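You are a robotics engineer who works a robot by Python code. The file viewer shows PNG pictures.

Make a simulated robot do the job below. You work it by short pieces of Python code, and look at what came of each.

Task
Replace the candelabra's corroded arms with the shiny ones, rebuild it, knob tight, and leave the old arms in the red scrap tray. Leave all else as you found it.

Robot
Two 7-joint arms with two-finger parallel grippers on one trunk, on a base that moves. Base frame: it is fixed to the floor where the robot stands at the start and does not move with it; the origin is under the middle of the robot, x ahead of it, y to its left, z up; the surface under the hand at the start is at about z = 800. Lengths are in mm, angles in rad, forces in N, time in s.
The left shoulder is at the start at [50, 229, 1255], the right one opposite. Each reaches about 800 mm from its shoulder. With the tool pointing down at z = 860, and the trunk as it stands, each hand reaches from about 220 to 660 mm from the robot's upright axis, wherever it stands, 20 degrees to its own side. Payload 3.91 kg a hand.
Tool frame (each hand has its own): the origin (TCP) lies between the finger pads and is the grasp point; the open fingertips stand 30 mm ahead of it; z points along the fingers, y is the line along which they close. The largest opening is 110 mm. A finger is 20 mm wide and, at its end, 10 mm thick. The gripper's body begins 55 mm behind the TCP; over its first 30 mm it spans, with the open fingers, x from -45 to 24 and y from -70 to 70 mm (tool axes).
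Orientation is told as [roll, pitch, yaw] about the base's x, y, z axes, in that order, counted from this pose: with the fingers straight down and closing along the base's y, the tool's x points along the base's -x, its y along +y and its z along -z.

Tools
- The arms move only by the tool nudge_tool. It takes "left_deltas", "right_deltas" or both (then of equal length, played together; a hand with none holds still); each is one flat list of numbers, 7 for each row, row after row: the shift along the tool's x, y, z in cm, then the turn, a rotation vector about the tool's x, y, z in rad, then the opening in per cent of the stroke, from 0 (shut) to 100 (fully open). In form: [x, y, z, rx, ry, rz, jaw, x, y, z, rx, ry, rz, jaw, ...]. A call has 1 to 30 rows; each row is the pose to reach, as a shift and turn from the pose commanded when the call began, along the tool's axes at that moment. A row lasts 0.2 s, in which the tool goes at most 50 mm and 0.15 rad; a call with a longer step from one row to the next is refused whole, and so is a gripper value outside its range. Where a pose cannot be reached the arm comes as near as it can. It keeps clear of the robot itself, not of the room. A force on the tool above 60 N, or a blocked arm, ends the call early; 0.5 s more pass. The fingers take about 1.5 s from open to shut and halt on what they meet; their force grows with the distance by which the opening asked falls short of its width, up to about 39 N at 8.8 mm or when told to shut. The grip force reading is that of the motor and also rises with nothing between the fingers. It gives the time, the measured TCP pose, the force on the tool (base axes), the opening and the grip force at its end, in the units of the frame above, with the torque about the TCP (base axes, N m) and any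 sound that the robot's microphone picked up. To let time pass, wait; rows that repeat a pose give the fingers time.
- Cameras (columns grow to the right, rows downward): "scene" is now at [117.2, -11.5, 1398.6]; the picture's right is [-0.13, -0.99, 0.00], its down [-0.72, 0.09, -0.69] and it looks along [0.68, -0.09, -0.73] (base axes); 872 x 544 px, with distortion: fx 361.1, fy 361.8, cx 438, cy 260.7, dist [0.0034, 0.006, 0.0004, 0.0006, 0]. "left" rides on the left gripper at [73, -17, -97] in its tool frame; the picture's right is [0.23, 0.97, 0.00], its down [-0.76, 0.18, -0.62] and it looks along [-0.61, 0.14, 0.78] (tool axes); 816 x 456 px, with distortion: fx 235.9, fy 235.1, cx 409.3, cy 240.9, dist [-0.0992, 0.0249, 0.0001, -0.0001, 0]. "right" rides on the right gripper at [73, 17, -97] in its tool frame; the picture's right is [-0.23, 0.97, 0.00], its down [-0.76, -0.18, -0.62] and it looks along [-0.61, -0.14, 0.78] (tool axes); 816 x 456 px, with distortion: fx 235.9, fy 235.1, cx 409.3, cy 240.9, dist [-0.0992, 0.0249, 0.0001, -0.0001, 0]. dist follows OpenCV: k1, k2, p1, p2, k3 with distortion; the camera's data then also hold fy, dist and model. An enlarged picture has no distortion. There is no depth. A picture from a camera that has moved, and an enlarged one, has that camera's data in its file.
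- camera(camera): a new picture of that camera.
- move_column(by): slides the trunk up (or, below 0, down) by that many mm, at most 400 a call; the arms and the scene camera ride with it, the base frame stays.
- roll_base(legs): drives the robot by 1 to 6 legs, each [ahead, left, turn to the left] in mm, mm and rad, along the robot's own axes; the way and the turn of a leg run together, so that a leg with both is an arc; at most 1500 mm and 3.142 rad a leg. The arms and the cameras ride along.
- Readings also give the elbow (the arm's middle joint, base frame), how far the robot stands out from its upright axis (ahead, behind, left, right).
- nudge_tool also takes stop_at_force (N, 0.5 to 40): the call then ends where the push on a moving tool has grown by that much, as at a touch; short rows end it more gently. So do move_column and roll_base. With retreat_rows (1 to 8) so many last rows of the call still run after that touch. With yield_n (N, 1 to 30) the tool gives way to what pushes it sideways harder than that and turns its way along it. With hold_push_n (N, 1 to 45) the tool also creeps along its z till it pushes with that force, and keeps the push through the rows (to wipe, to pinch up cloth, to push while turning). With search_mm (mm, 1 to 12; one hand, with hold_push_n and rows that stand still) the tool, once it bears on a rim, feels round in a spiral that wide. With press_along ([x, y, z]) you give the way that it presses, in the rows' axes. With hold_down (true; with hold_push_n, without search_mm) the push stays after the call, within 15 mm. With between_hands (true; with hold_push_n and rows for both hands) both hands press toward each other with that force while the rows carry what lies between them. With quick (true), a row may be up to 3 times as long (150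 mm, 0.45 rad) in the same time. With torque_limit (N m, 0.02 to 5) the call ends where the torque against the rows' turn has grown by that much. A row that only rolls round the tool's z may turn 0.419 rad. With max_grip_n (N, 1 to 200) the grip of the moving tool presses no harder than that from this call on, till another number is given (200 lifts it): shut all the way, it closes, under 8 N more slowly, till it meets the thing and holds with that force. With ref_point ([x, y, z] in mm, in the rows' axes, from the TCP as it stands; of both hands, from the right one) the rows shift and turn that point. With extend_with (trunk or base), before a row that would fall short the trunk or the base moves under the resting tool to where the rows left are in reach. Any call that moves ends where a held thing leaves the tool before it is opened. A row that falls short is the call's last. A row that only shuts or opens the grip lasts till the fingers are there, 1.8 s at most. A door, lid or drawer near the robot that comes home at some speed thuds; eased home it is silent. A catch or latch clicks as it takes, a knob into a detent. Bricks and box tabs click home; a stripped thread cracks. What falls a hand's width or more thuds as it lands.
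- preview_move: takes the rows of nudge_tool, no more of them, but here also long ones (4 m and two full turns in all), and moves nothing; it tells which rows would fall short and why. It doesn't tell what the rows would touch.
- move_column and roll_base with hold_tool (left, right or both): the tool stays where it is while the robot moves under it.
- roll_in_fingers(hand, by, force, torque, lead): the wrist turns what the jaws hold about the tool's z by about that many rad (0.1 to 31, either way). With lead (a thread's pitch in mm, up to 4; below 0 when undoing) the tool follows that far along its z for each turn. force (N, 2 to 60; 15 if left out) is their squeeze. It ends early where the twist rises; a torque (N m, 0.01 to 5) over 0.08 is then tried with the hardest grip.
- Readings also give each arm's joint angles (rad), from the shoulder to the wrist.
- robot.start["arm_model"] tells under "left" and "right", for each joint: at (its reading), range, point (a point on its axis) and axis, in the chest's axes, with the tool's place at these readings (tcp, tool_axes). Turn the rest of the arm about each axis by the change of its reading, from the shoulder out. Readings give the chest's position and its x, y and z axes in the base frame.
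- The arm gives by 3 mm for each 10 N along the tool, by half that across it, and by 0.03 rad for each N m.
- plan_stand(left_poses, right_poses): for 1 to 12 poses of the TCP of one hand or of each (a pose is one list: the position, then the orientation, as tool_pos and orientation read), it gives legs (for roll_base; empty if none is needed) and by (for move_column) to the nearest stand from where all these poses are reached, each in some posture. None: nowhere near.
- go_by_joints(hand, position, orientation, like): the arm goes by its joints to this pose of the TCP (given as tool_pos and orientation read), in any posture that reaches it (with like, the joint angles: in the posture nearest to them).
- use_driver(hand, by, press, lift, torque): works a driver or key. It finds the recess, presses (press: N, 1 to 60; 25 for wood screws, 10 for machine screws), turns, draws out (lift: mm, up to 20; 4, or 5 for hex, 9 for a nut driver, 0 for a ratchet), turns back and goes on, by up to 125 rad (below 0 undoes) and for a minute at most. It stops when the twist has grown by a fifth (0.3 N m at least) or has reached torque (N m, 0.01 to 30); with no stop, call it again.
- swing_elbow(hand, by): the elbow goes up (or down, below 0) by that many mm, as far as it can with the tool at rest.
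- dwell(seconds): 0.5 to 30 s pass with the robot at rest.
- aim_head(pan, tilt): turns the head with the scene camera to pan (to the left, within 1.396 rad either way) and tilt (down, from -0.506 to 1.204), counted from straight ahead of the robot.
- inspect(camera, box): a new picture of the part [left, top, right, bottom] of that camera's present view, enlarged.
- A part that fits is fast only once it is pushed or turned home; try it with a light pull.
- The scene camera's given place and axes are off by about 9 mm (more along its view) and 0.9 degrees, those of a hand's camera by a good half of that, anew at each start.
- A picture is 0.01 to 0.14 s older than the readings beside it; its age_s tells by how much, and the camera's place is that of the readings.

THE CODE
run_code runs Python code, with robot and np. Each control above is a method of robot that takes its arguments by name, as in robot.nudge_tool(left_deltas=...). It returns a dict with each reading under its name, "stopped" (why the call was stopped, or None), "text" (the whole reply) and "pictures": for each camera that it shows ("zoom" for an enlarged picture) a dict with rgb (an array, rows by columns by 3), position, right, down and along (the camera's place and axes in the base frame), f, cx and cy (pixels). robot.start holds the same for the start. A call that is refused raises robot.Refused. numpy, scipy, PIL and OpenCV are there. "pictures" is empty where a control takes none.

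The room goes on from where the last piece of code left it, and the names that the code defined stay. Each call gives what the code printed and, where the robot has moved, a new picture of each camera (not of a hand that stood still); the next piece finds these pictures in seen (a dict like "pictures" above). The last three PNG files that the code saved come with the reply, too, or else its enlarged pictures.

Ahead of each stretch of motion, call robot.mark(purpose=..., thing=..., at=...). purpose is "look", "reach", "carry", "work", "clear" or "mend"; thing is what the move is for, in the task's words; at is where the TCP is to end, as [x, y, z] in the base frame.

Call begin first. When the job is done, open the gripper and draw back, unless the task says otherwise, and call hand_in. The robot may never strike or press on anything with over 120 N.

Request:
begin()

```text
The code runs in /workdir/runs/start0.
time_s: 0.0
left_tool_pos: [306.7, 174.9, 1224.7]
left_orientation: [-0.002, 0.001, 0.002]
left_ft_force: [-0.4, 0.0, -0.6]
left_torque: [-0.06, -0.01, 0.02]
left_opening: 110.2
left_grip_force: 0.1
left_joint angles: [2.023, 0.902, -1.452, 2.222, -1.054, 1.761, -1.752]
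left_elbow: [236.5, 459.9, 1349.7]
right_tool_pos: [408.7, -83.6, 1214.7]
right_orientation: [0.0, -0.001, -0.004]
right_ft_force: [0.5, -0.8, -0.3]
right_torque: [0.01, 0.01, 0.01]
right_opening: 110.0
right_grip_force: 0.1
right_joint angles: [2.203, 0.482, -1.862, 1.78, -1.025, 1.491, -1.946]
right_elbow: [280.3, -355.8, 1418.3]
trunk travel left (down, up): [-475.0, 28.0]
robot x, y, heading: [-1.4, 1.1, 0.002]
stands out: [453.0, 295.0, 521.0, 419.0]
chest position: [-0.1, 0.8, 1255.0]
chest axes: [[1.0, 0.0, 0.0], [0.0, 1.0, 0.0], [0.0, 0.0, 1.0]]
head pan, tilt: [-0.129, 0.815]
at 0 s; pictures: scene, right, left
```

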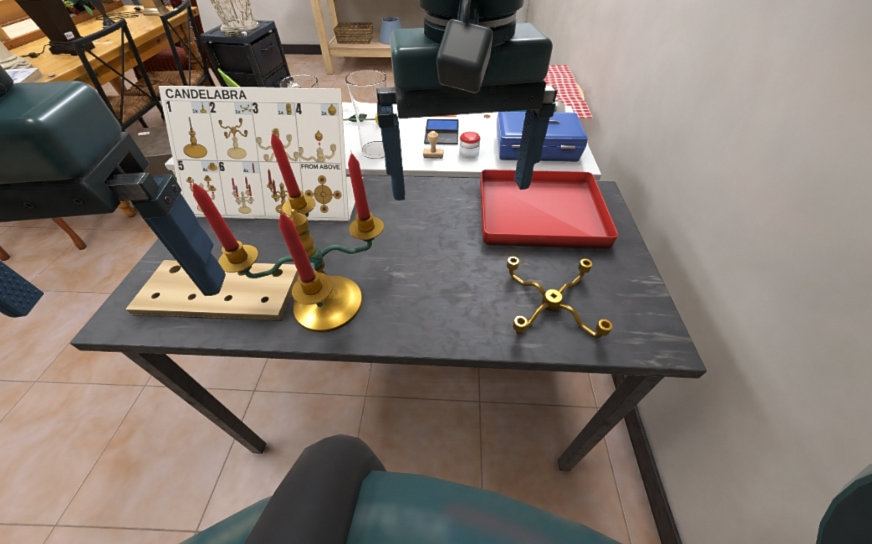

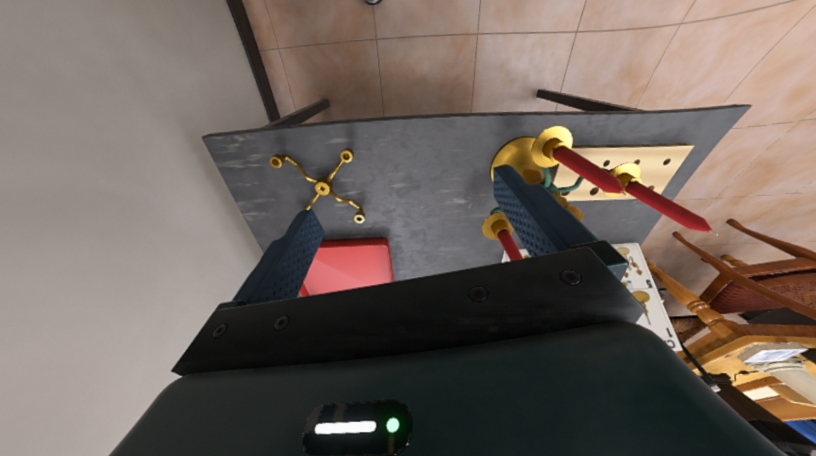

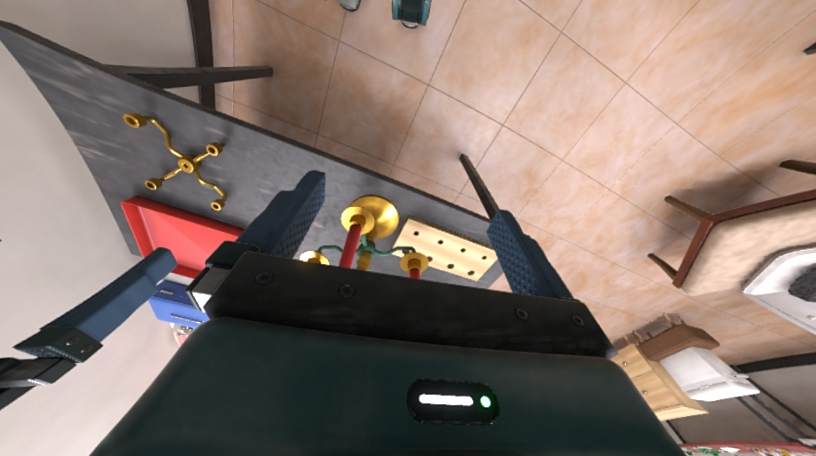

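```python
from PIL import Image
import cv2
def sv(p,name):
    Image.fromarray(p['rgb']).save(name)
r=robot.inspect(camera='scene',box=[150,80,360,225]); sv(r['pictures']['zoom'],'sheet.png'); print(r['text'])
r=robot.inspect(camera='scene',box=[170,120,410,340]); sv(r['pictures']['zoom'],'cand.png')
r=robot.inspect(camera='scene',box=[490,240,630,350]); sv(r['pictures']['zoom'],'arms.png')
print(robot.start.keys())
print({k:v for k,v in robot.start['pictures']['scene'].items() if k!='rgb'})
print(robot.start['arm_model'])
```

```text
3.77 times; it has an f, cx and cy of its own
dict_keys(['stopped', 'text', 'time_s', 'left_tool_pos', 'left_orientation', 'left_ft_force', 'left_torque', 'left_opening', 'left_grip_force', 'left_joint angles', 'left_elbow', 'right_tool_pos', 'right_orientation', 'right_ft_force', 'right_torque', 'right_opening', 'right_grip_force', 'right_joint angles', 'right_elbow', 'trunk travel left (down, up)', 'robot x, y, heading', 'stands out', 'chest position', 'chest axes', 'head pan, tilt', 'pictures', 'arm_model'])
{'position': array([ 117.2,  -11.5, 1398.6]), 'right': array([-0.1296, -0.9916,  0.    ]), 'down': array([-0.722 ,  0.0944, -0.6854]), 'along': array([ 0.6796, -0.0888, -0.7282]), 'f': 361.1, 'cx': 438.0, 'cy': 260.7, 'fy': 361.8, 'dist': array([0.0034, 0.006 , 0.0004, 0.0006, 0.    ]), 'model': 'radial', 'age_s': 0.025}
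{'left': {'at': [2.02214, 0.90286, -1.45194, 2.2225, -1.05331, 1.76174, -1.75144], 'range': [[-1.15192, 2.96706], [-0.40143, 2.56563], [-2.56563, 2.56563], [0.03491, 2.51327], [-2.86234, 2.86234], [-2.00713, 2.00713], [-3.00197, 3.00197]], 'point': [[50.0, 164.6, 0.0], [50.0, 229.0, 0.0], [101.8, 302.0, 25.1], [235.8, 460.1, 92.7], [269.7, 372.4, 120.8], [306.1, 175.5, 159.8], [306.1, 175.5, 104.8]], 'axis': [[0.0, -1.0, 0.0], [-0.4362, 0.0, 0.8998], [-0.5574, -0.7851, -0.2702], [0.5169, -0.0734, -0.8529], [-0.1786, 0.9652, -0.1913], [0.9833, 0.182, 0.0002], [-0.0005, 0.0015, 1.0]], 'slides': [False, False, False, False, False, False, False], 'tcp': [306.2, 175.3, -30.2], 'tool_axes': [[-1.0, -0.0023, -0.0005], [-0.0023, 1.0, -0.0015], [0.0005, -0.0015, -1.0]]}, 'right': {'at': [2.20313, 0.48084, -1.86192, 1.78058, -1.02381, 1.49086, -1.94587], 'range': [[-1.15192, 2.96706], [-0.40143, 2.56563], [-2.56563, 2.56563], [0.03491, 2.51327], [-2.86234, 2.86234], [-2.00713, 2.00713], [-3.00197, 3.00197]], 'point': [[50.0, -164.6, 0.0], [50.0, -229.0, 0.0], [116.5, -272.0, 48.7], [282.2, -355.4, 163.0], [333.6, -271.9, 165.8], [408.4, -82.8, 149.6], [408.4, -82.8, 94.6]], 'axis': [[0.0, -1.0, 0.0], [0.591, 0.0, -0.8067], [0.7152, -0.4626, 0.524], [-0.4591, 0.2544, 0.8512], [0.3665, 0.927, -0.0794], [-0.93, 0.3677, -0.0005], [0.0006, 0.0003, -1.0]], 'slides': [False, False, False, False, False, False, False], 'tcp': [408.5, -82.8, -40.4], 'tool_axes': [[-1.0, 0.0014, -0.0006], [0.0014, 1.0, 0.0003], [0.0006, 0.0003, -1.0]]}}
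at 0 s; pictures: sheet.png, cand.png, arms.png
```

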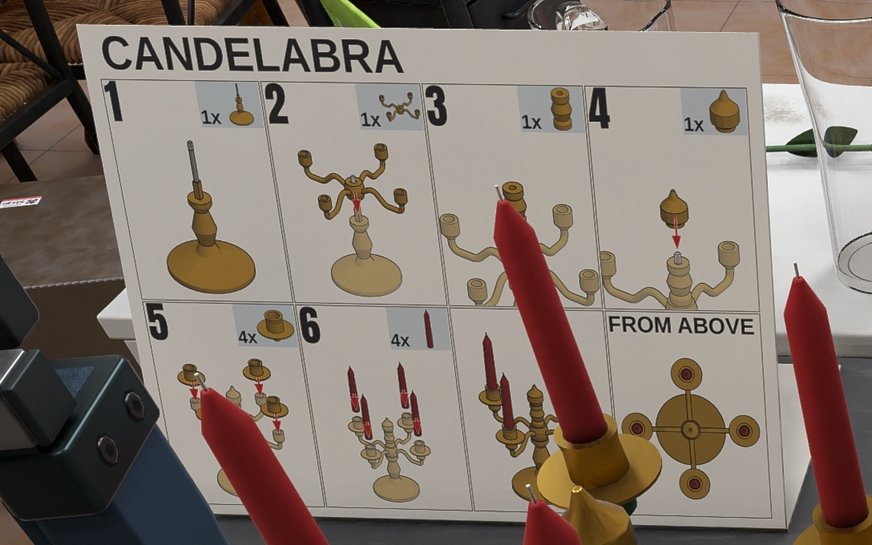

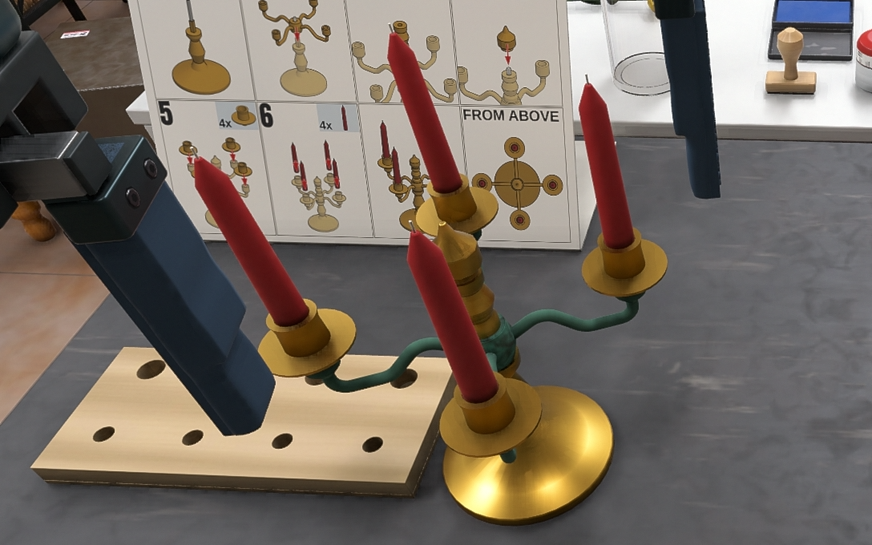

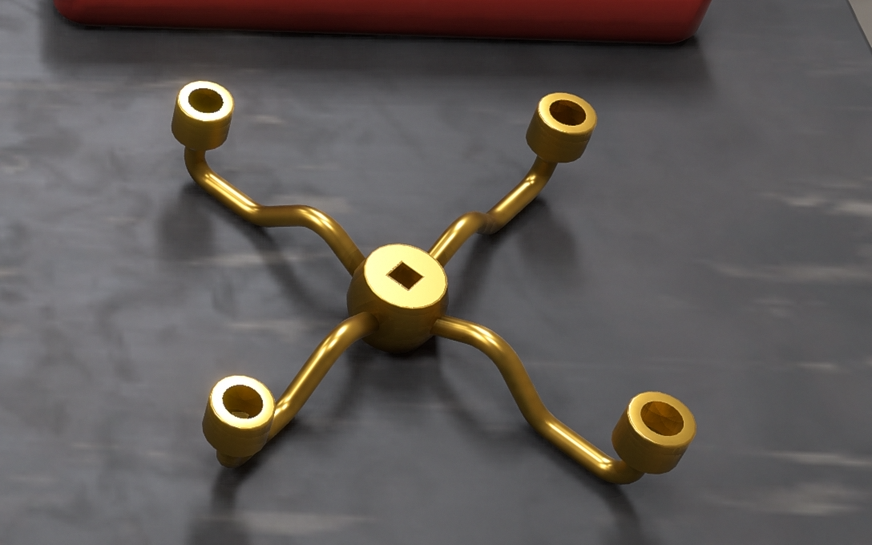

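```python
r=robot.inspect(camera='scene',box=[160,95,260,165]); sv(r['pictures']['zoom'],'a.png'); print(r['text'])
r=robot.inspect(camera='scene',box=[250,95,350,165]); sv(r['pictures']['zoom'],'b.png')
r=robot.inspect(camera='scene',box=[170,155,280,225]); sv(r['pictures']['zoom'],'c.png')
```

```text
7.80 times; it has an f, cx and cy of its own
at 0 s; pictures: a.png, b.png, c.png
```

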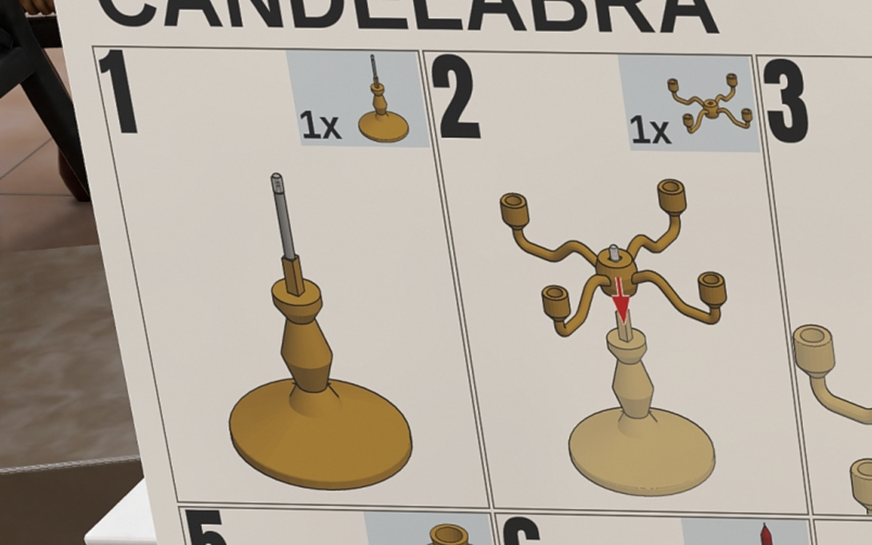

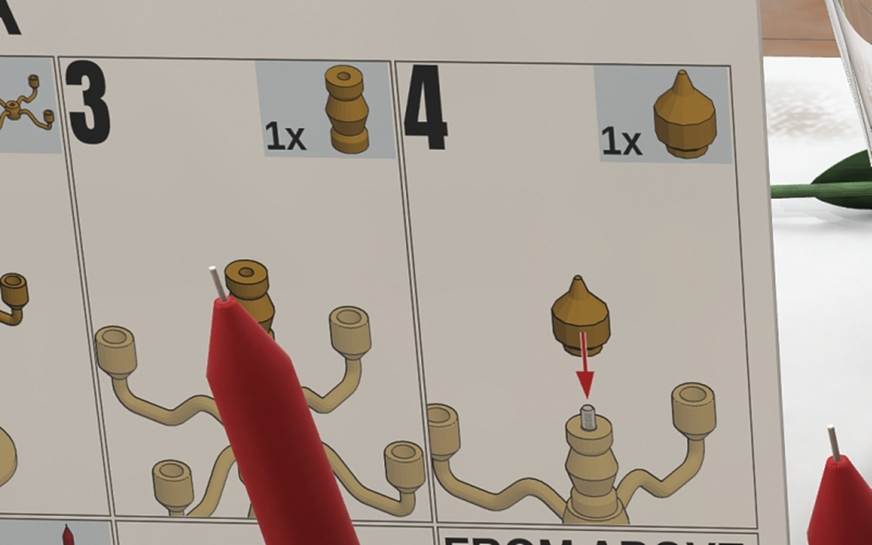

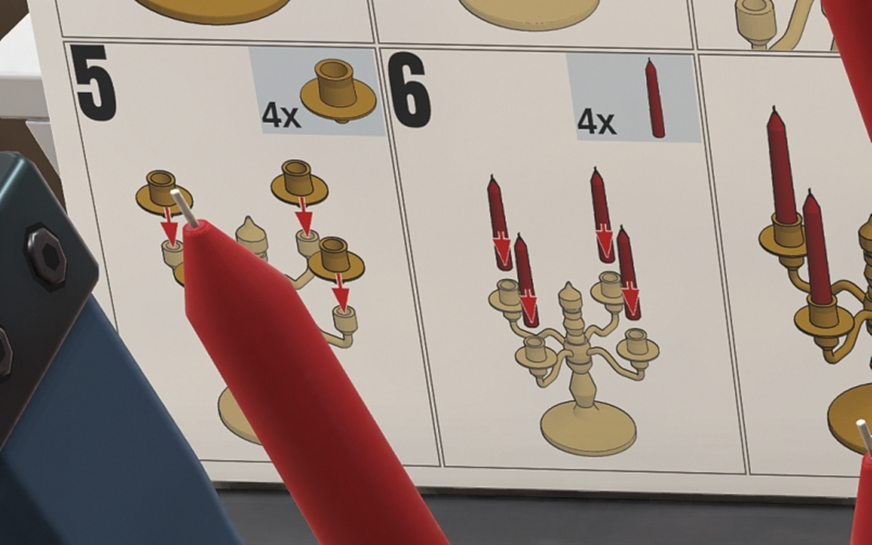

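```python
r=robot.inspect(camera='right',box=[470,110,730,255]); sv(r['pictures']['zoom'],'a.png'); print(r['text'])
r=robot.inspect(camera='left',box=[290,175,510,300]); sv(r['pictures']['zoom'],'b.png')
r=robot.inspect(camera='scene',box=[260,180,370,335]); sv(r['pictures']['zoom'],'c.png')
print({k:v for k,v in r['pictures']['zoom'].items() if k!='rgb'})
```

```text
2.78 times; it has an f, cx and cy of its own
{'position': array([ 117.2,  -11.5, 1398.6]), 'right': array([-0.1296, -0.9916,  0.    ]), 'down': array([-0.722 ,  0.0944, -0.6854]), 'along': array([ 0.6796, -0.0888, -0.7282]), 'f': 1272.8, 'cx': 869.3, 'cy': 283.7, 'age_s': 0.025}
at 0 s; pictures: a.png, b.png, c.png
```

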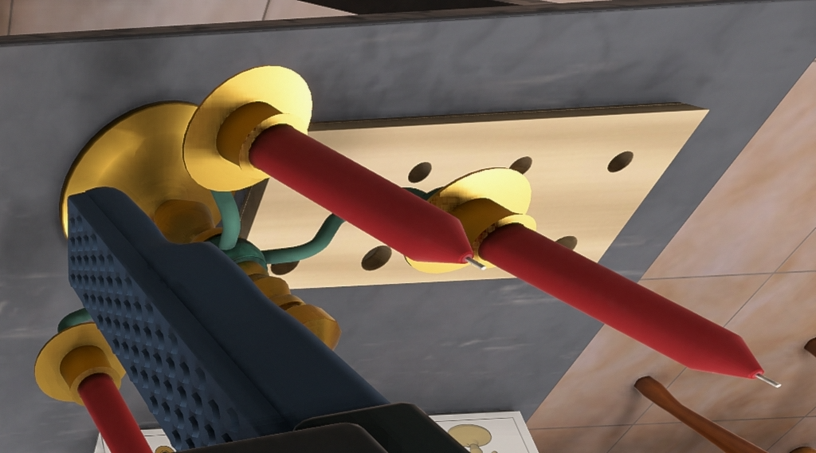

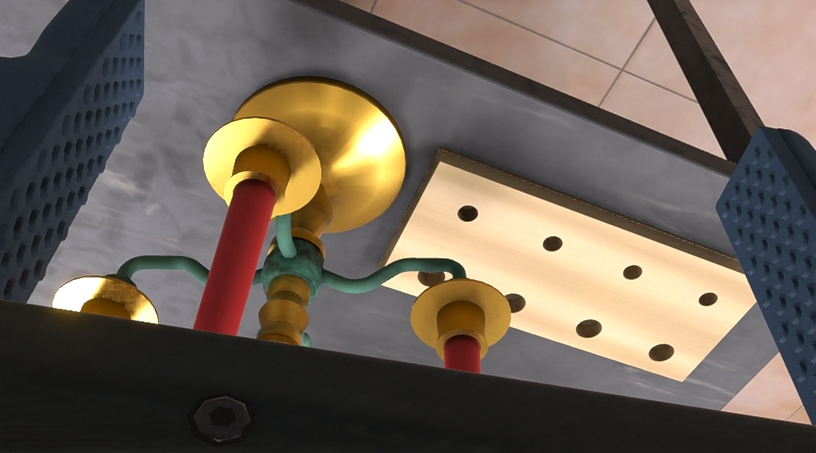

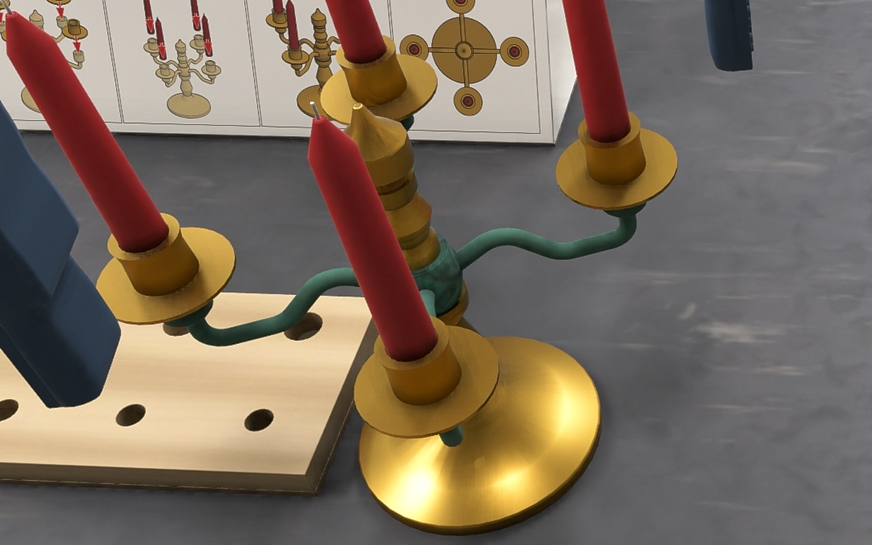

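```python
from scipy.spatial.transform import Rotation as Rot
from scipy.optimize import least_squares
np.set_printoptions(precision=2,suppress=True,linewidth=160)
R0=np.diag([-1.,1,-1])
def Rtool(o): return Rot.from_euler('xyz',o).as_matrix()@R0
def Otool(R): return Rot.from_matrix(R@R0.T).as_euler('xyz')
def camR(p): return np.array([p['right'],p['down'],p['along']]).T
def pix2n(p,uv):
    uv=np.array(uv,float).reshape(-1,2)
    K=np.array([[p['f'],0,p['cx']],[0,p.get('fy',p['f']),p['cy']],[0,0,1]])
    d=np.array(p.get('dist',np.zeros(5)),float)
    n=cv2.undistortPointsIter(uv.reshape(-1,1,2),K,d,None,None,(3,100,1e-10)).reshape(-1,2)
    return n
def ray(p,uv):
    n=pix2n(p,uv); d=(camR(p)@np.c_[n,np.ones(len(n))].T).T
    return d/np.linalg.norm(d,axis=1)[:,None]
def onz(p,uv,z):
    d=ray(p,uv); o=np.array(p['position']); t=(z-o[2])/d[:,2]
    return o+d*t[:,None]
def proj(p,X):
    X=np.array(X,float).reshape(-1,3); c=(X-p['position'])@camR(p)
    K=np.array([[p['f'],0,p['cx']],[0,p.get('fy',p['f']),p['cy']],[0,0,1]])
    d=np.array(p.get('dist',np.zeros(5)),float)
    return cv2.projectPoints(c,np.zeros(3),np.zeros(3),K,d)[0].reshape(-1,2)
def tri(obs):
    A=np.zeros((3,3));b=np.zeros(3)
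    for p,uv in obs:
        d=ray(p,uv)[0];M=np.eye(3)-np.outer(d,d);A+=M;b+=M@p['position']
    X=np.linalg.solve(A,b)
    res=[np.linalg.norm(np.cross(ray(p,uv)[0],X-p['position'])) for p,uv in obs]
    return X,np.array(res)
Z={}
def zoom(cam,box,name,save=True):
    r=robot.inspect(camera=cam,box=[int(b) for b in box]); p=r['pictures']['zoom']; Z[name]=p
    if save: sv(p,name+'.png')
    return p
S0=robot.start['pictures']
ps=S0['scene']
print('table corners',onz(ps,[[71,342],[706,371],[615,181]],800))
print('tray',onz(ps,[[483,238],[617,240],[592,172],[481,170]],825))
print('rack',onz(ps,[[126,308],[279,315],[298,264],[163,260]],815))
print('sheet bottom',onz(ps,[[349,221],[200,217]],800))
zoom('scene',[365,80,565,210],'s_rf')
zoom('right',[210,140,410,320],'r_f1')
zoom('right',[460,130,660,290],'r_f2')
```

```text
table corners [[ 558.93  621.59  800.  ]
 [ 350.89 -517.86  800.  ]
 [ 920.68 -627.84  800.  ]]
tray [[ 710.52 -194.21  825.  ]
 [ 664.   -498.31  825.  ]
 [ 937.39 -558.17  825.  ]
 [ 988.49 -249.09  825.  ]]
rack [[615.26 542.95 815.  ]
 [558.56 242.63 815.  ]
 [691.98 224.13 815.  ]
 [743.27 521.9  815.  ]]
sheet bottom [[842.17 121.71 800.  ]
 [907.43 500.84 800.  ]]
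at 0 s; pictures: s_rf.png, r_f1.png, r_f2.png
```

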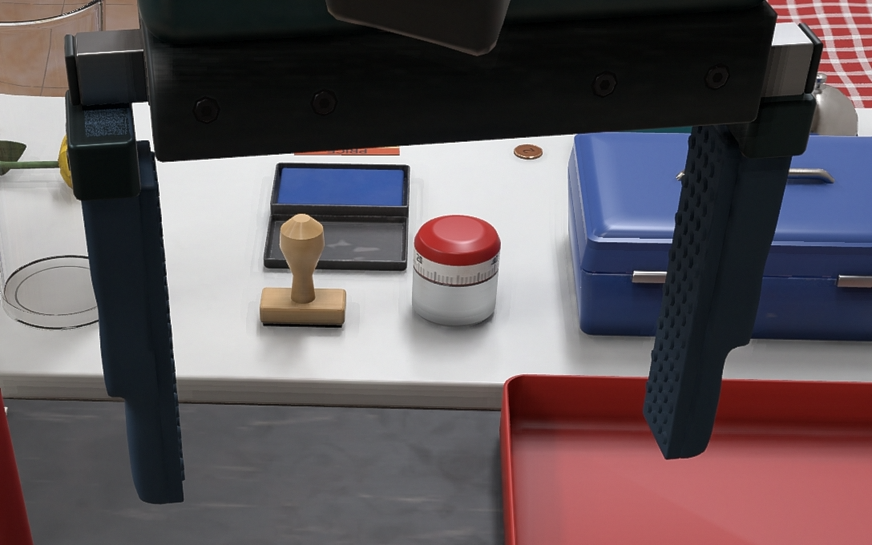

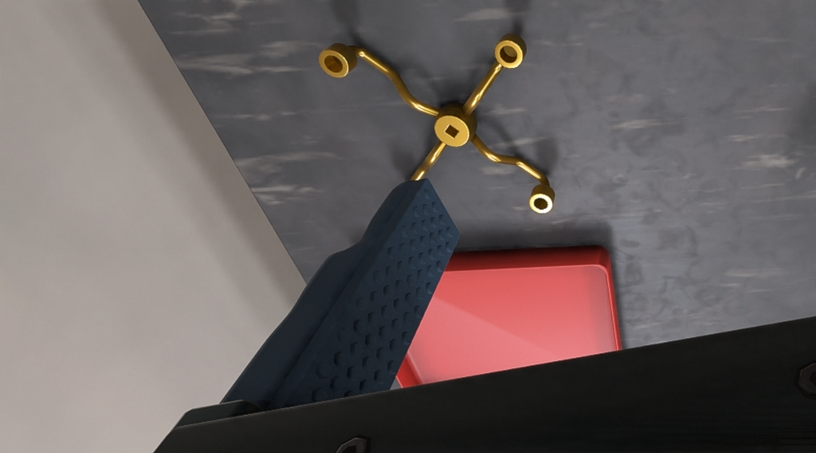

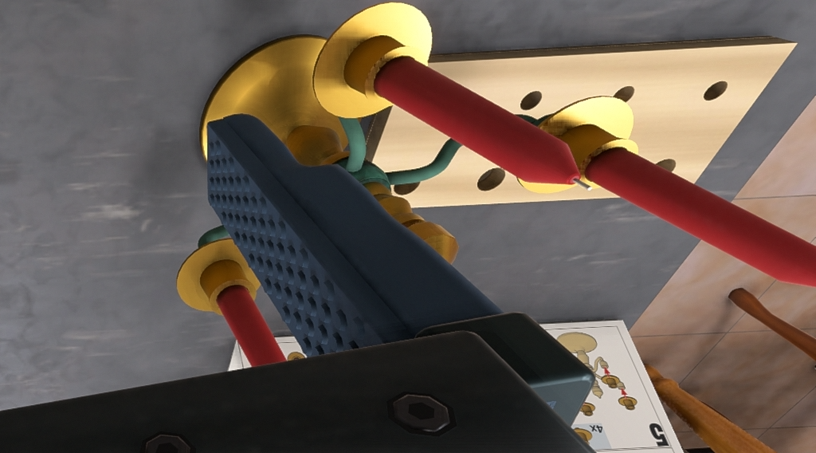

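```python
zoom('scene',[120,250,260,330],'s_rack')
zoom('left',[390,210,510,290],'l_rack')
zoom('right',[570,135,700,210],'r_rack')
```

```text
at 0 s; pictures: s_rack.png, l_rack.png, r_rack.png
```

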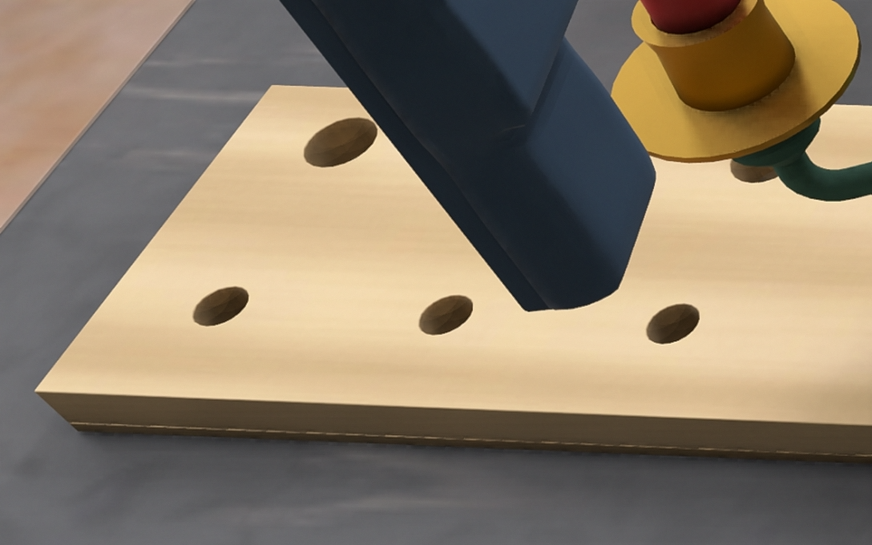

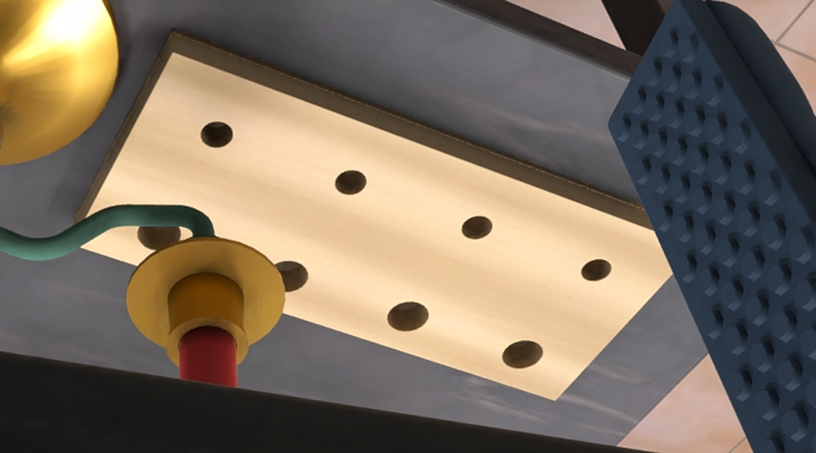

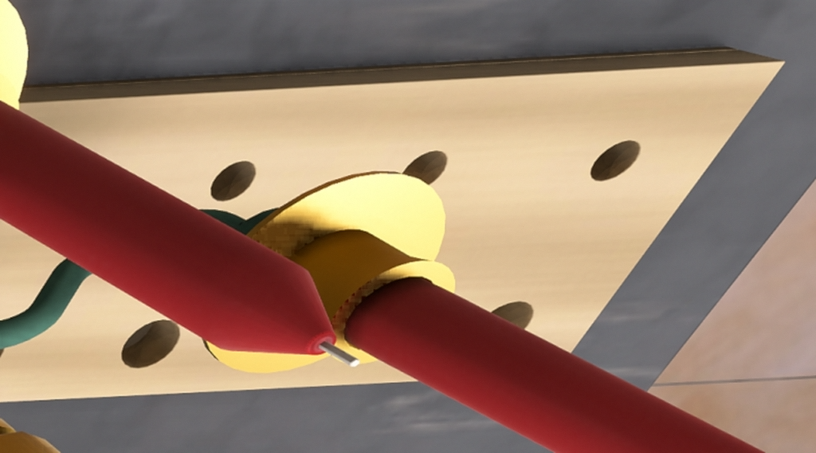

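```python
zoom('left',[110,105,240,220],'l_arms')
zoom('right',[255,140,385,230],'r_arms')
zoom('left',[280,155,530,260],'l_f')
```

```text
at 0 s; pictures: l_arms.png, r_arms.png, l_f.png
```

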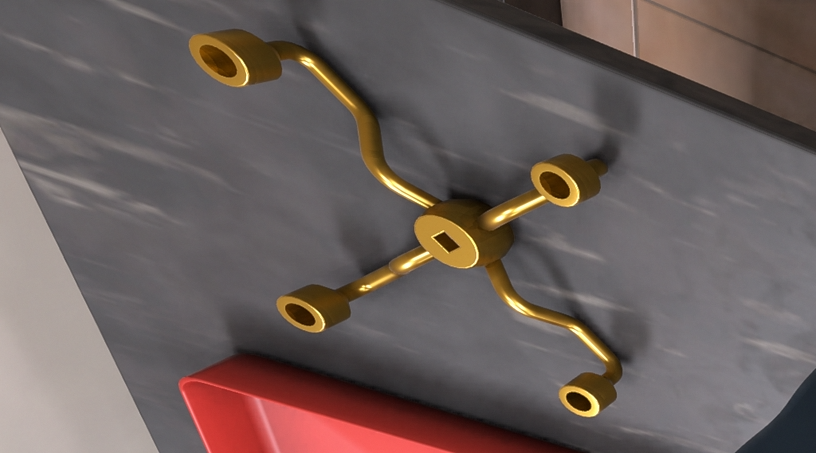

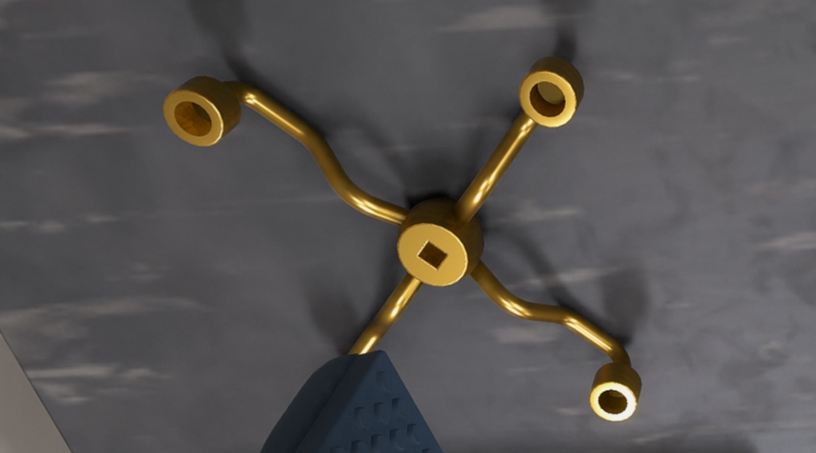

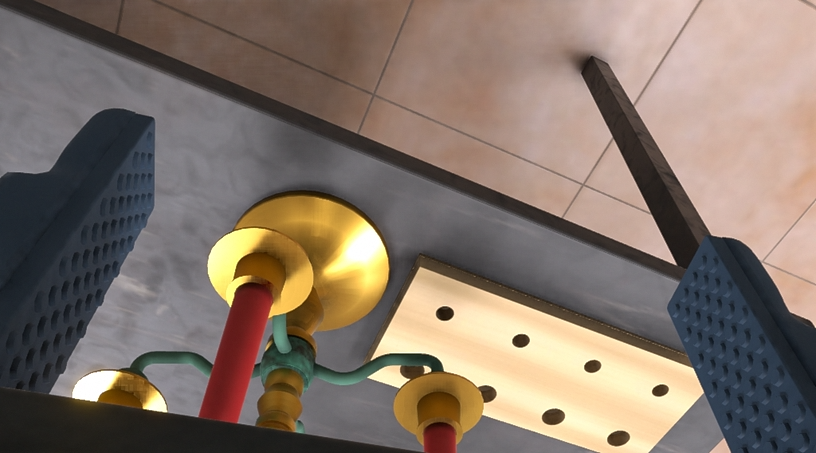

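```python
zoom('scene',[490,240,630,350],'s_arms',False)
zoom('scene',[185,175,325,285],'s_cl')
zoom('scene',[260,125,400,250],'s_cr')
zoom('scene',[255,235,395,335],'s_cb')
```

```text
at 0 s; pictures: s_cl.png, s_cr.png, s_cb.png
```

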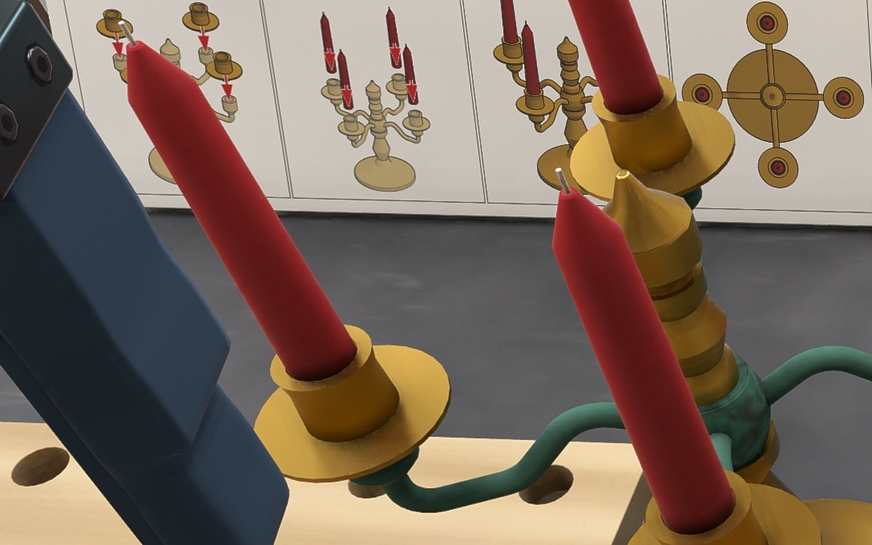

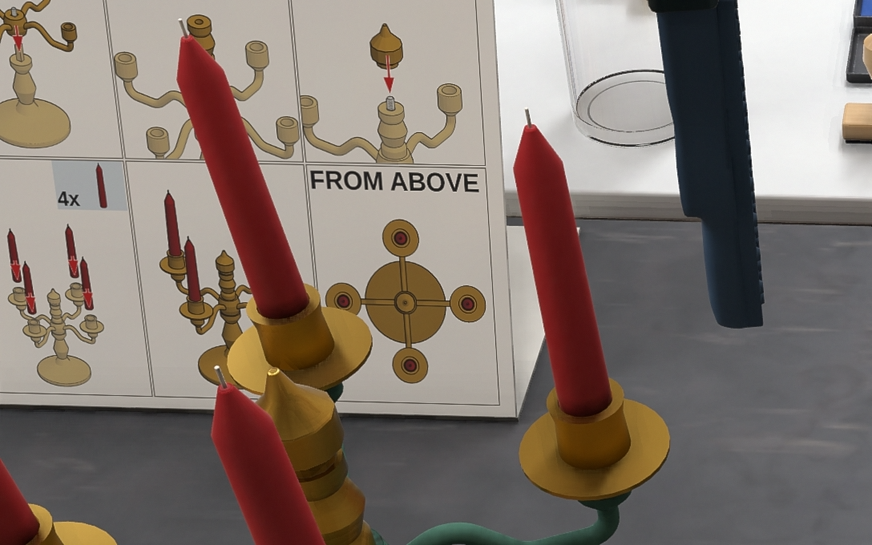

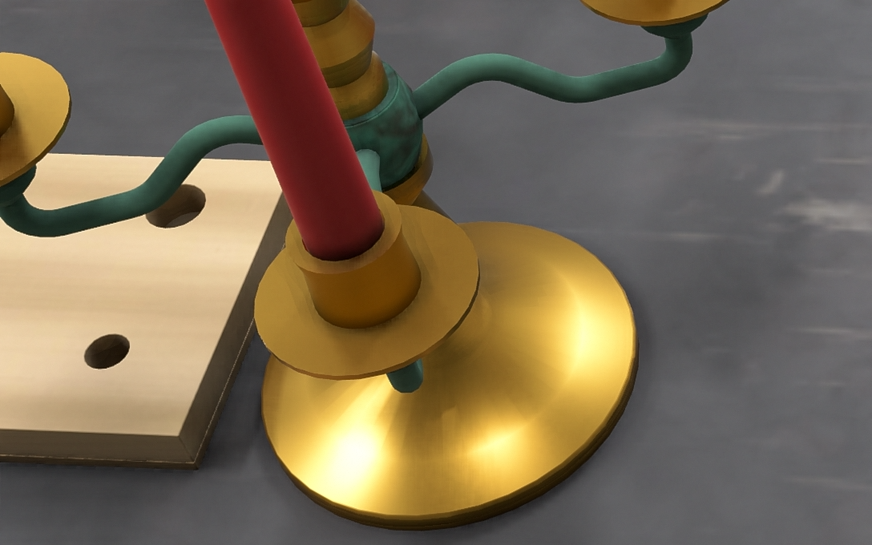

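```python
st=robot.start
for k in Z: Z[k]['cam']={'s':'scene','l':'left','r':'right'}[k[0]]
POSE0={h:(np.array(st[h+'_tool_pos']),Rtool(st[h+'_orientation'])) for h in('left','right')}
OBS=[] # (zoomname, uv, pointname)
def add(z,**kw):
    for k,v in kw.items(): OBS.append((z,v,k))
add('s_rack',h4=(220.5,305.5),h3=(446,314.5),h2=(672.5,323.5),H4=(340,142),cFL=(35,390),cBL=(272,85),bFL=(78,431))
add('s_cb',h1=(106.5,351),cFR=(179,436),bFR=(196,469))
add('l_rack',h1=(216.5,134),h2=(350.5,182),h3=(476.5,227.5),h4=(596,270),H3=(408,316),H4=(522.5,354),cFR=(171,51),bFR=(174,30),cBL=(555,401))
add('r_rack',h2=(233,180),h4=(615.5,160.5),cFL=(785,61),bFL=(730,47),wN=(355,362))
add('s_cl',wN=(559,171),H3=(40,467))
add('s_arms',aFL=(205.5,100),aFR=(568,112),aNL=(242.5,401),aNR=(663,418),hub=(405.5,274))
add('l_arms',aNR=(218,61),aNL=(554,186),aFR=(300,315),aFL=(578,401),hub=(445.5,241.5))
add('r_arms',aNR=(194,118),aNL=(548,98),aFL=(612.5,401.5),hub=(432.5,254.5))
FOBS=[('s_rf','right',(667,459),1,-1),('s_rf','right',(645,414),-1,-1),('s_rf','right',(184,501),1,1),
('r_f1','right',(429,179),1,-1),('r_f1','right',(459,235),-1,-1),('r_f2','right',(208,121),1,1),('r_f2','right',(208,199),-1,1),
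('l_f','left',(154,119),1,-1),('l_f','left',(155,207),-1,-1),('l_f','left',(709,236),1,1),('l_f','left',(668,307),-1,1)]
CAL={c:np.zeros(6) for c in('scene','left','right')}
def fix(p,cal=None,cam=None):
    c=(cal or CAL)[cam or p['cam']]; R=camR(p); U,_,Vt=np.linalg.svd(R); R=U@Vt
    R2=R@Rot.from_rotvec(c[:3]).as_matrix()
    q=dict(p); q['position']=np.array(p['position'])+R@c[3:]; q['right'],q['down'],q['along']=R2.T
    return q
def pj(p,X):
    c=(np.array(X)-p['position'])@camR(p)
    return c[...,:2]/c[...,2:]*p['f']+[p['cx'],p['cy']]
names=sorted(set(o[2] for o in OBS))
X0={n:tri([(Z[z],uv) for z,uv,k in OBS if k==n]) for n in names}
for n in names: print(n,X0[n])
def unpack(x):
    cal={c:x[6*i:6*i+6] for i,c in enumerate(('scene','left','right'))}
    return cal,x[18:21],{n:x[21+3*i:24+3*i] for i,n in enumerate(names)}
def resid(x):
    cal,fg,P=unpack(x); F={k:fix(Z[k],cal) for k in Z}; r=[]
    for z,uv,k in OBS: r+=list((pj(F[z],P[k])-uv)/1.0)
    for z,h,uv,sx,sy in FOBS:
        X=POSE0[h][0]+POSE0[h][1]@np.array([sx*fg[0],sy*fg[1],fg[2]])
        r+=list((pj(F[z],X)-uv)/3.0)
    for c,s in(('scene',1),('left',.6),('right',.6)):
        r+=list(cal[c][:3]/(0.009*s))+list(cal[c][3:]/(np.array([4,4,7])*s))
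    r+=list((fg-[10,55,30])/[1,1,1])
    for grp in(['h1','h2','h3','h4','H3','H4','cFL','cBL','cFR'],['aFL','aFR','aNL','aNR']):
        zz=np.array([P[g][2] for g in grp]); r+=list((zz-zz.mean())/0.2)
    return np.array(r)
x0=np.r_[np.zeros(18),10,55,30,np.concatenate([X0[n][0] for n in names])]
sol=least_squares(resid,x0,x_scale='jac')
cal,fg,P=unpack(sol.x)
print(sol.cost,fg)
for c in cal: print(c,np.degrees(cal[c][:3]),cal[c][3:])
cov=np.linalg.inv(sol.jac.T@sol.jac); sd=np.sqrt(np.diag(cov))
for i,n in enumerate(names): print(n,P[n],sd[21+3*i:24+3*i])
print(sol.fun[:2*len(OBS)+22].round(1))
```

```text
H3 (array([ 470.38,  281.78, 1055.41]), array([3.13, 3.13]))
H4 (array([627.33, 415.41, 897.81]), array([0.53, 0.53]))
aFL (array([ 601.37, -238.24,  855.3 ]), array([6.93, 3.5 , 8.05]))
aFR (array([ 569.88, -372.84,  862.33]), array([2.69, 2.69]))
aNL (array([ 458.27, -212.27,  852.61]), array([6.39, 2.32, 8.03]))
aNR (array([ 431.45, -357.67,  853.34]), array([4.79, 3.54, 7.  ]))
bFL (array([617.29, 546.86, 777.01]), array([8.41, 8.41]))
bFR (array([526.34, 225.32, 840.5 ]), array([1.2, 1.2]))
cBL (array([649.31, 439.96, 902.65]), array([0.48, 0.48]))
cFL (array([617.23, 546.63, 799.02]), array([8.95, 8.95]))
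cFR (array([522.74, 223.07, 863.88]), array([0.85, 0.85]))
h1 (array([557.36, 251.14, 868.44]), array([0.46, 0.46]))
h2 (array([605.61, 335.98, 819.05]), array([10.82,  3.13,  8.51]))
h3 (array([568.06, 372.5 , 884.86]), array([1.4, 1.4]))
h4 (array([632.71, 480.92, 817.89]), array([11.25,  4.31,  8.31]))
hub (array([ 516.08, -297.25,  837.75]), array([5.99, 3.75, 7.78]))
wN (array([ 490.93,  133.8 , 1110.05]), array([6.82, 6.82]))
4131.299637189894 [ 9.44 56.05 30.84]
scene [-0.9   1.51  0.46] [ 0.37 -5.53  5.74]
left [0.2  0.04 0.27] [-3.01  2.65 -4.17]
right [-0.02 -1.03  0.56] [6.46 3.11 2.96]
H3 [710.83 440.45 800.43] [3.2  2.57 3.2 ]
H4 [720.54 465.69 799.32] [3.25 2.71 3.2 ]
aFL [ 615.22 -259.87  830.96] [2.81 1.8  3.34]
aFR [ 586.06 -411.79  830.93] [2.78 2.68 3.35]
aNL [ 464.58 -229.17  831.11] [1.91 1.57 3.33]
aNR [ 435.03 -381.86  831.03] [1.97 2.51 3.35]
bFL [621.65 520.92 780.  ] [2.96 3.13 3.6 ]
bFR [574.02 233.05 765.96] [2.67 1.6  3.71]
cBL [752.55 498.31 799.31] [3.47 2.93 3.2 ]
cFL [623.28 522.93 799.57] [2.77 2.86 3.2 ]
cFR [565.57 228.49 799.45] [2.31 1.38 3.19]
h1 [608.44 260.76 799.41] [2.54 1.57 3.19]
h2 [622.48 334.09 799.38] [2.61 1.93 3.19]
h3 [637.01 407.31 799.34] [2.75 2.29 3.2 ]
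h4 [651.15 479.98 799.27] [2.86 2.69 3.2 ]
hub [ 525.4  -321.07  812.34] [2.44 2.28 3.7 ]
wN [ 487.8   119.25 1115.7 ] [1.11 0.98 1.52]
[ -6.   -0.4  -5.8  -0.6  -4.4   0.1  -7.2  -1.5  -0.9   0.7  -8.1  -2.4  -1.1  -1.6  -3.2   0.1  -1.9   0.6  -0.2   0.7  -4.6  -0.3  -7.6  -1.6 -10.3  -2.2
 -13.8  -3.   66.9  16.8 -12.9  -4.   -2.8   0.4  -0.5   0.8 -14.3  -5.6   0.2   0.6   1.7   0.5  -1.    0.6  -1.5  -1.8   0.6   0.7   0.8   1.1  47.7   7.
  -0.2  -2.1  -1.7  -1.1   1.3   0.1   0.4  -0.3   0.6  -0.5   0.3  -1.5   3.   -0.9  -1.6  -1.6  -0.2   0.1   0.3   0.    0.8   0.7  -0.8   0.8  -0.3  -2.2
   0.4  -0.6  -0.3   0.8  -0.7   0.2   1.1  -0.   -1.1  -0.5  -0.2  -0.7  -0.1   0.1   0.5  -0.1   0.2   0.9  -0.3   1.   -0.2   0.4   0.6   0.6]
at 0 s; pictures: none, as the robot has not moved
```

```python
OBS=[(z,uv,'H4' if (z=='s_cl' and k=='H3') else k) for z,uv,k in OBS]
sol=least_squares(resid,sol.x,x_scale='jac')
cal,fg,P=unpack(sol.x)
print(sol.cost,fg)
for c in cal: print(c,np.degrees(cal[c][:3]),cal[c][3:])
cov=np.linalg.inv(sol.jac.T@sol.jac); sd=np.sqrt(np.diag(cov))
for i,n in enumerate(names): print(n,P[n],sd[21+3*i:24+3*i])
print(sol.fun[:2*len(OBS)+22].round(1))
CAL={c:cal[c].copy() for c in cal}
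```

```text
18.02567267310871 [ 9.46 55.65 30.55]
scene [-0.13  0.19  0.3 ] [ 9.09 -1.09  8.09]
left [-0.15  0.07 -0.01] [-2.91  2.   -2.82]
right [0.03 0.17 0.56] [2.74 3.4  1.77]
H3 [692.33 391.55 820.73] [3.06 2.29 2.97]
H4 [705.98 463.6  820.73] [3.07 2.62 2.97]
aFL [ 607.62 -244.49  849.38] [2.66 1.61 3.09]
aFR [ 580.59 -390.81  849.39] [2.64 2.41 3.1 ]
aNL [ 461.69 -216.41  849.39] [1.82 1.4  3.07]
aNR [ 434.32 -362.61  849.37] [1.89 2.24 3.09]
bFL [609.63 519.24 800.57] [2.82 3.05 3.37]
bFR [558.15 229.9  797.1 ] [2.43 1.48 3.3 ]
cBL [737.57 496.62 820.73] [3.29 2.85 2.97]
cFL [610.42 520.02 820.74] [2.63 2.77 2.97]
cFR [555.47 227.89 820.74] [2.18 1.33 2.96]
h1 [597.09 260.01 820.74] [2.4  1.51 2.96]
h2 [610.33 332.08 820.73] [2.46 1.86 2.96]
h3 [624.09 404.25 820.73] [2.59 2.21 2.97]
h4 [637.5  476.32 820.73] [2.71 2.6  2.97]
hub [ 520.58 -303.04  832.52] [2.31 2.02 3.39]
wN [ 483.82  119.76 1121.01] [1.07 0.97 1.48]
[ 0.2  0.3 -0.1 -0.   0.3  0.5 -0.   0.4  0.3  0.5 -0.2 -0.2 -0.8 -1.1  0.1  0.4  0.3  0.2  0.1 -0.5  0.   0.5 -0.3 -0.1 -0.1 -0.1 -0.2 -0.  -0.  -0.  -0.1
  0.3  0.3  0.2  0.4 -0.6 -0.3 -0.3  0.6  0.7  0.4  0.3  0.4  0.5 -1.  -1.2 -0.1 -0.1 -0.1 -0.1  0.  -0.3  0.4 -0.1  0.1 -0.1  0.1 -0.2 -0.5 -0.1  0.1  0.4
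  0.1  0.2  0.1 -0.9  0.2 -0.2  0.1  0.5 -0.3  0.7 -0.8 -0.1  0.3  0.4  0.3 -0.4  0.1 -0.1 -0.2  0.5 -0.4 -0.1  0.6 -0.4  0.  -0.7  0.6 -0.8 -0.3  1.1 -0.
  0.6 -0.2 -0.4 -0.8 -0.   0.1  0.2  0.6  0.6]
at 0 s; pictures: none, as the robot has not moved
```

```python
F={k:fix(Z[k]) for k in Z}
def circ_res(c,obs):
    r=[]
    for p,pts in obs:
        X=onz(p,pts,c[2]); r+=list(np.linalg.norm(X[:,:2]-c[:2],axis=1)-c[3])
    return np.array(r)
def fitc(obs,c0,z=None,rad=None):
    def f(c):
        r=list(circ_res(c,obs))
        if z is not None: r.append((c[2]-z)*100)
        if rad is not None: r.append((c[3]-rad)*100)
        return r
    s=least_squares(f,np.array(c0,float)); return s.x,np.sqrt(np.mean(s.fun**2))
dN=fitc([(F['s_cb'],[(255,305),(270,350),(330,375),(400,364),(460,316),(477,268),(455,225),(420,207),(275,262)]),
 (F['l_f'],[(208,265),(225,237),(262,228),(300,246),(313,280),(300,308),(222,297)]),
 (F['r_f2'],[(315,75),(330,32),(390,3),(425,15),(431,45),(350,117),(320,103)])],[480,120,990,30])
print('dN',dN)
dL=fitc([(F['s_cl'],[(255,425),(275,385),(400,346),(440,362),(449,395),(420,440),(370,470),(310,479)]),
 (F['l_rack'],[(127,295),(145,258),(200,238),(255,250),(284,290),(272,325),(140,325)]),
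 (F['r_rack'],[(270,215),(320,186),(385,173),(430,185),(445,220),(208,345),(240,373)])],[560,260,990,30])
print('dL',dL)
dR=fitc([(F['s_cr'],[(520,455),(535,424),(640,402),(668,440),(650,478),(590,497),(540,484)]),
 (F['r_f2'],[(178,280),(190,256),(215,241),(190,305),(215,312)]),
 (F['l_f'],[(73,395),(90,376),(125,370),(155,385),(167,405)])],[600,50,990,30])
print('dR',dR)
z=dN[0][2]
dF=fitc([(F['s_cr'],[(227,365),(238,338),(345,311),(371,338),(358,368),(320,387),(245,390)])],[680,180,z,30],z=z)
print('dF',dF)
base=fitc([(F['s_cb'],[(263,400),(280,463),(340,508),(420,520),(520,495),(600,435),(636,345),(615,280),(560,235),(490,222)]),
 (F['l_f'],[(240,222),(270,200),(305,195),(350,206),(385,250),(375,305),(340,328)]),
 (F['r_f2'],[(205,110),(240,60),(300,38)])],[584,155,805,60])
print('base',base)
top=fitc([(F['s_cl'],[(271,367),(285,388),(320,391),(355,374),(372,345),(360,327),(345,324)]),
 (F['l_rack'],[(167,345),(180,324),(208,316),(238,326),(248,347)])],[560,260,1010,14])
print('cup top L',top)
print('knob tip',[onz(F['s_cl'],(623,175),zz) for zz in (1030,1040,1050,1060)])
print('wick L',onz(F['s_cl'],(121,22),1121),'wick F',onz(F['s_cr'],(181,19),1121),'R',onz(F['s_cr'],(527,110),1121))
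```

```text
dN (array([484.7 , 119.17, 971.74,  29.98]), np.float64(0.8045986327852876))
dL (array([563.85, 243.64, 971.94,  30.09]), np.float64(0.7563089175366257))
dR (array([611.2 ,  39.22, 970.82,  30.14]), np.float64(0.9341826842370319))
dF (array([689.93, 164.27, 971.74,  30.05]), np.float64(0.5285109133637792))
base (array([588.23, 140.25, 804.01,  67.89]), np.float64(0.8788563070654114))
cup top L (array([565.74, 244.42, 994.52,  15.07]), np.float64(0.28692696884809576))
knob tip [array([[ 599.63,  146.25, 1030.  ]]), array([[ 586.49,  141.64, 1040.  ]]), array([[ 573.36,  137.03, 1050.  ]]), array([[ 560.23,  132.42, 1060.  ]])]
wick L [[ 563.78  244.43 1121.  ]] wick F [[ 690.    164.58 1121.  ]] R [[ 609.37   39.75 1121.  ]]
at 0 s; pictures: none, as the robot has not moved
```

```python
p=zoom('scene',[465,155,635,260],'s_tray'); p['cam']='scene'
p=zoom('scene',[275,195,345,275],'s_col'); p['cam']='scene'
p=zoom('scene',[380,0,560,120],'s_grip'); p['cam']='scene'
```

```text
at 0 s; pictures: s_tray.png, s_col.png, s_grip.png
```

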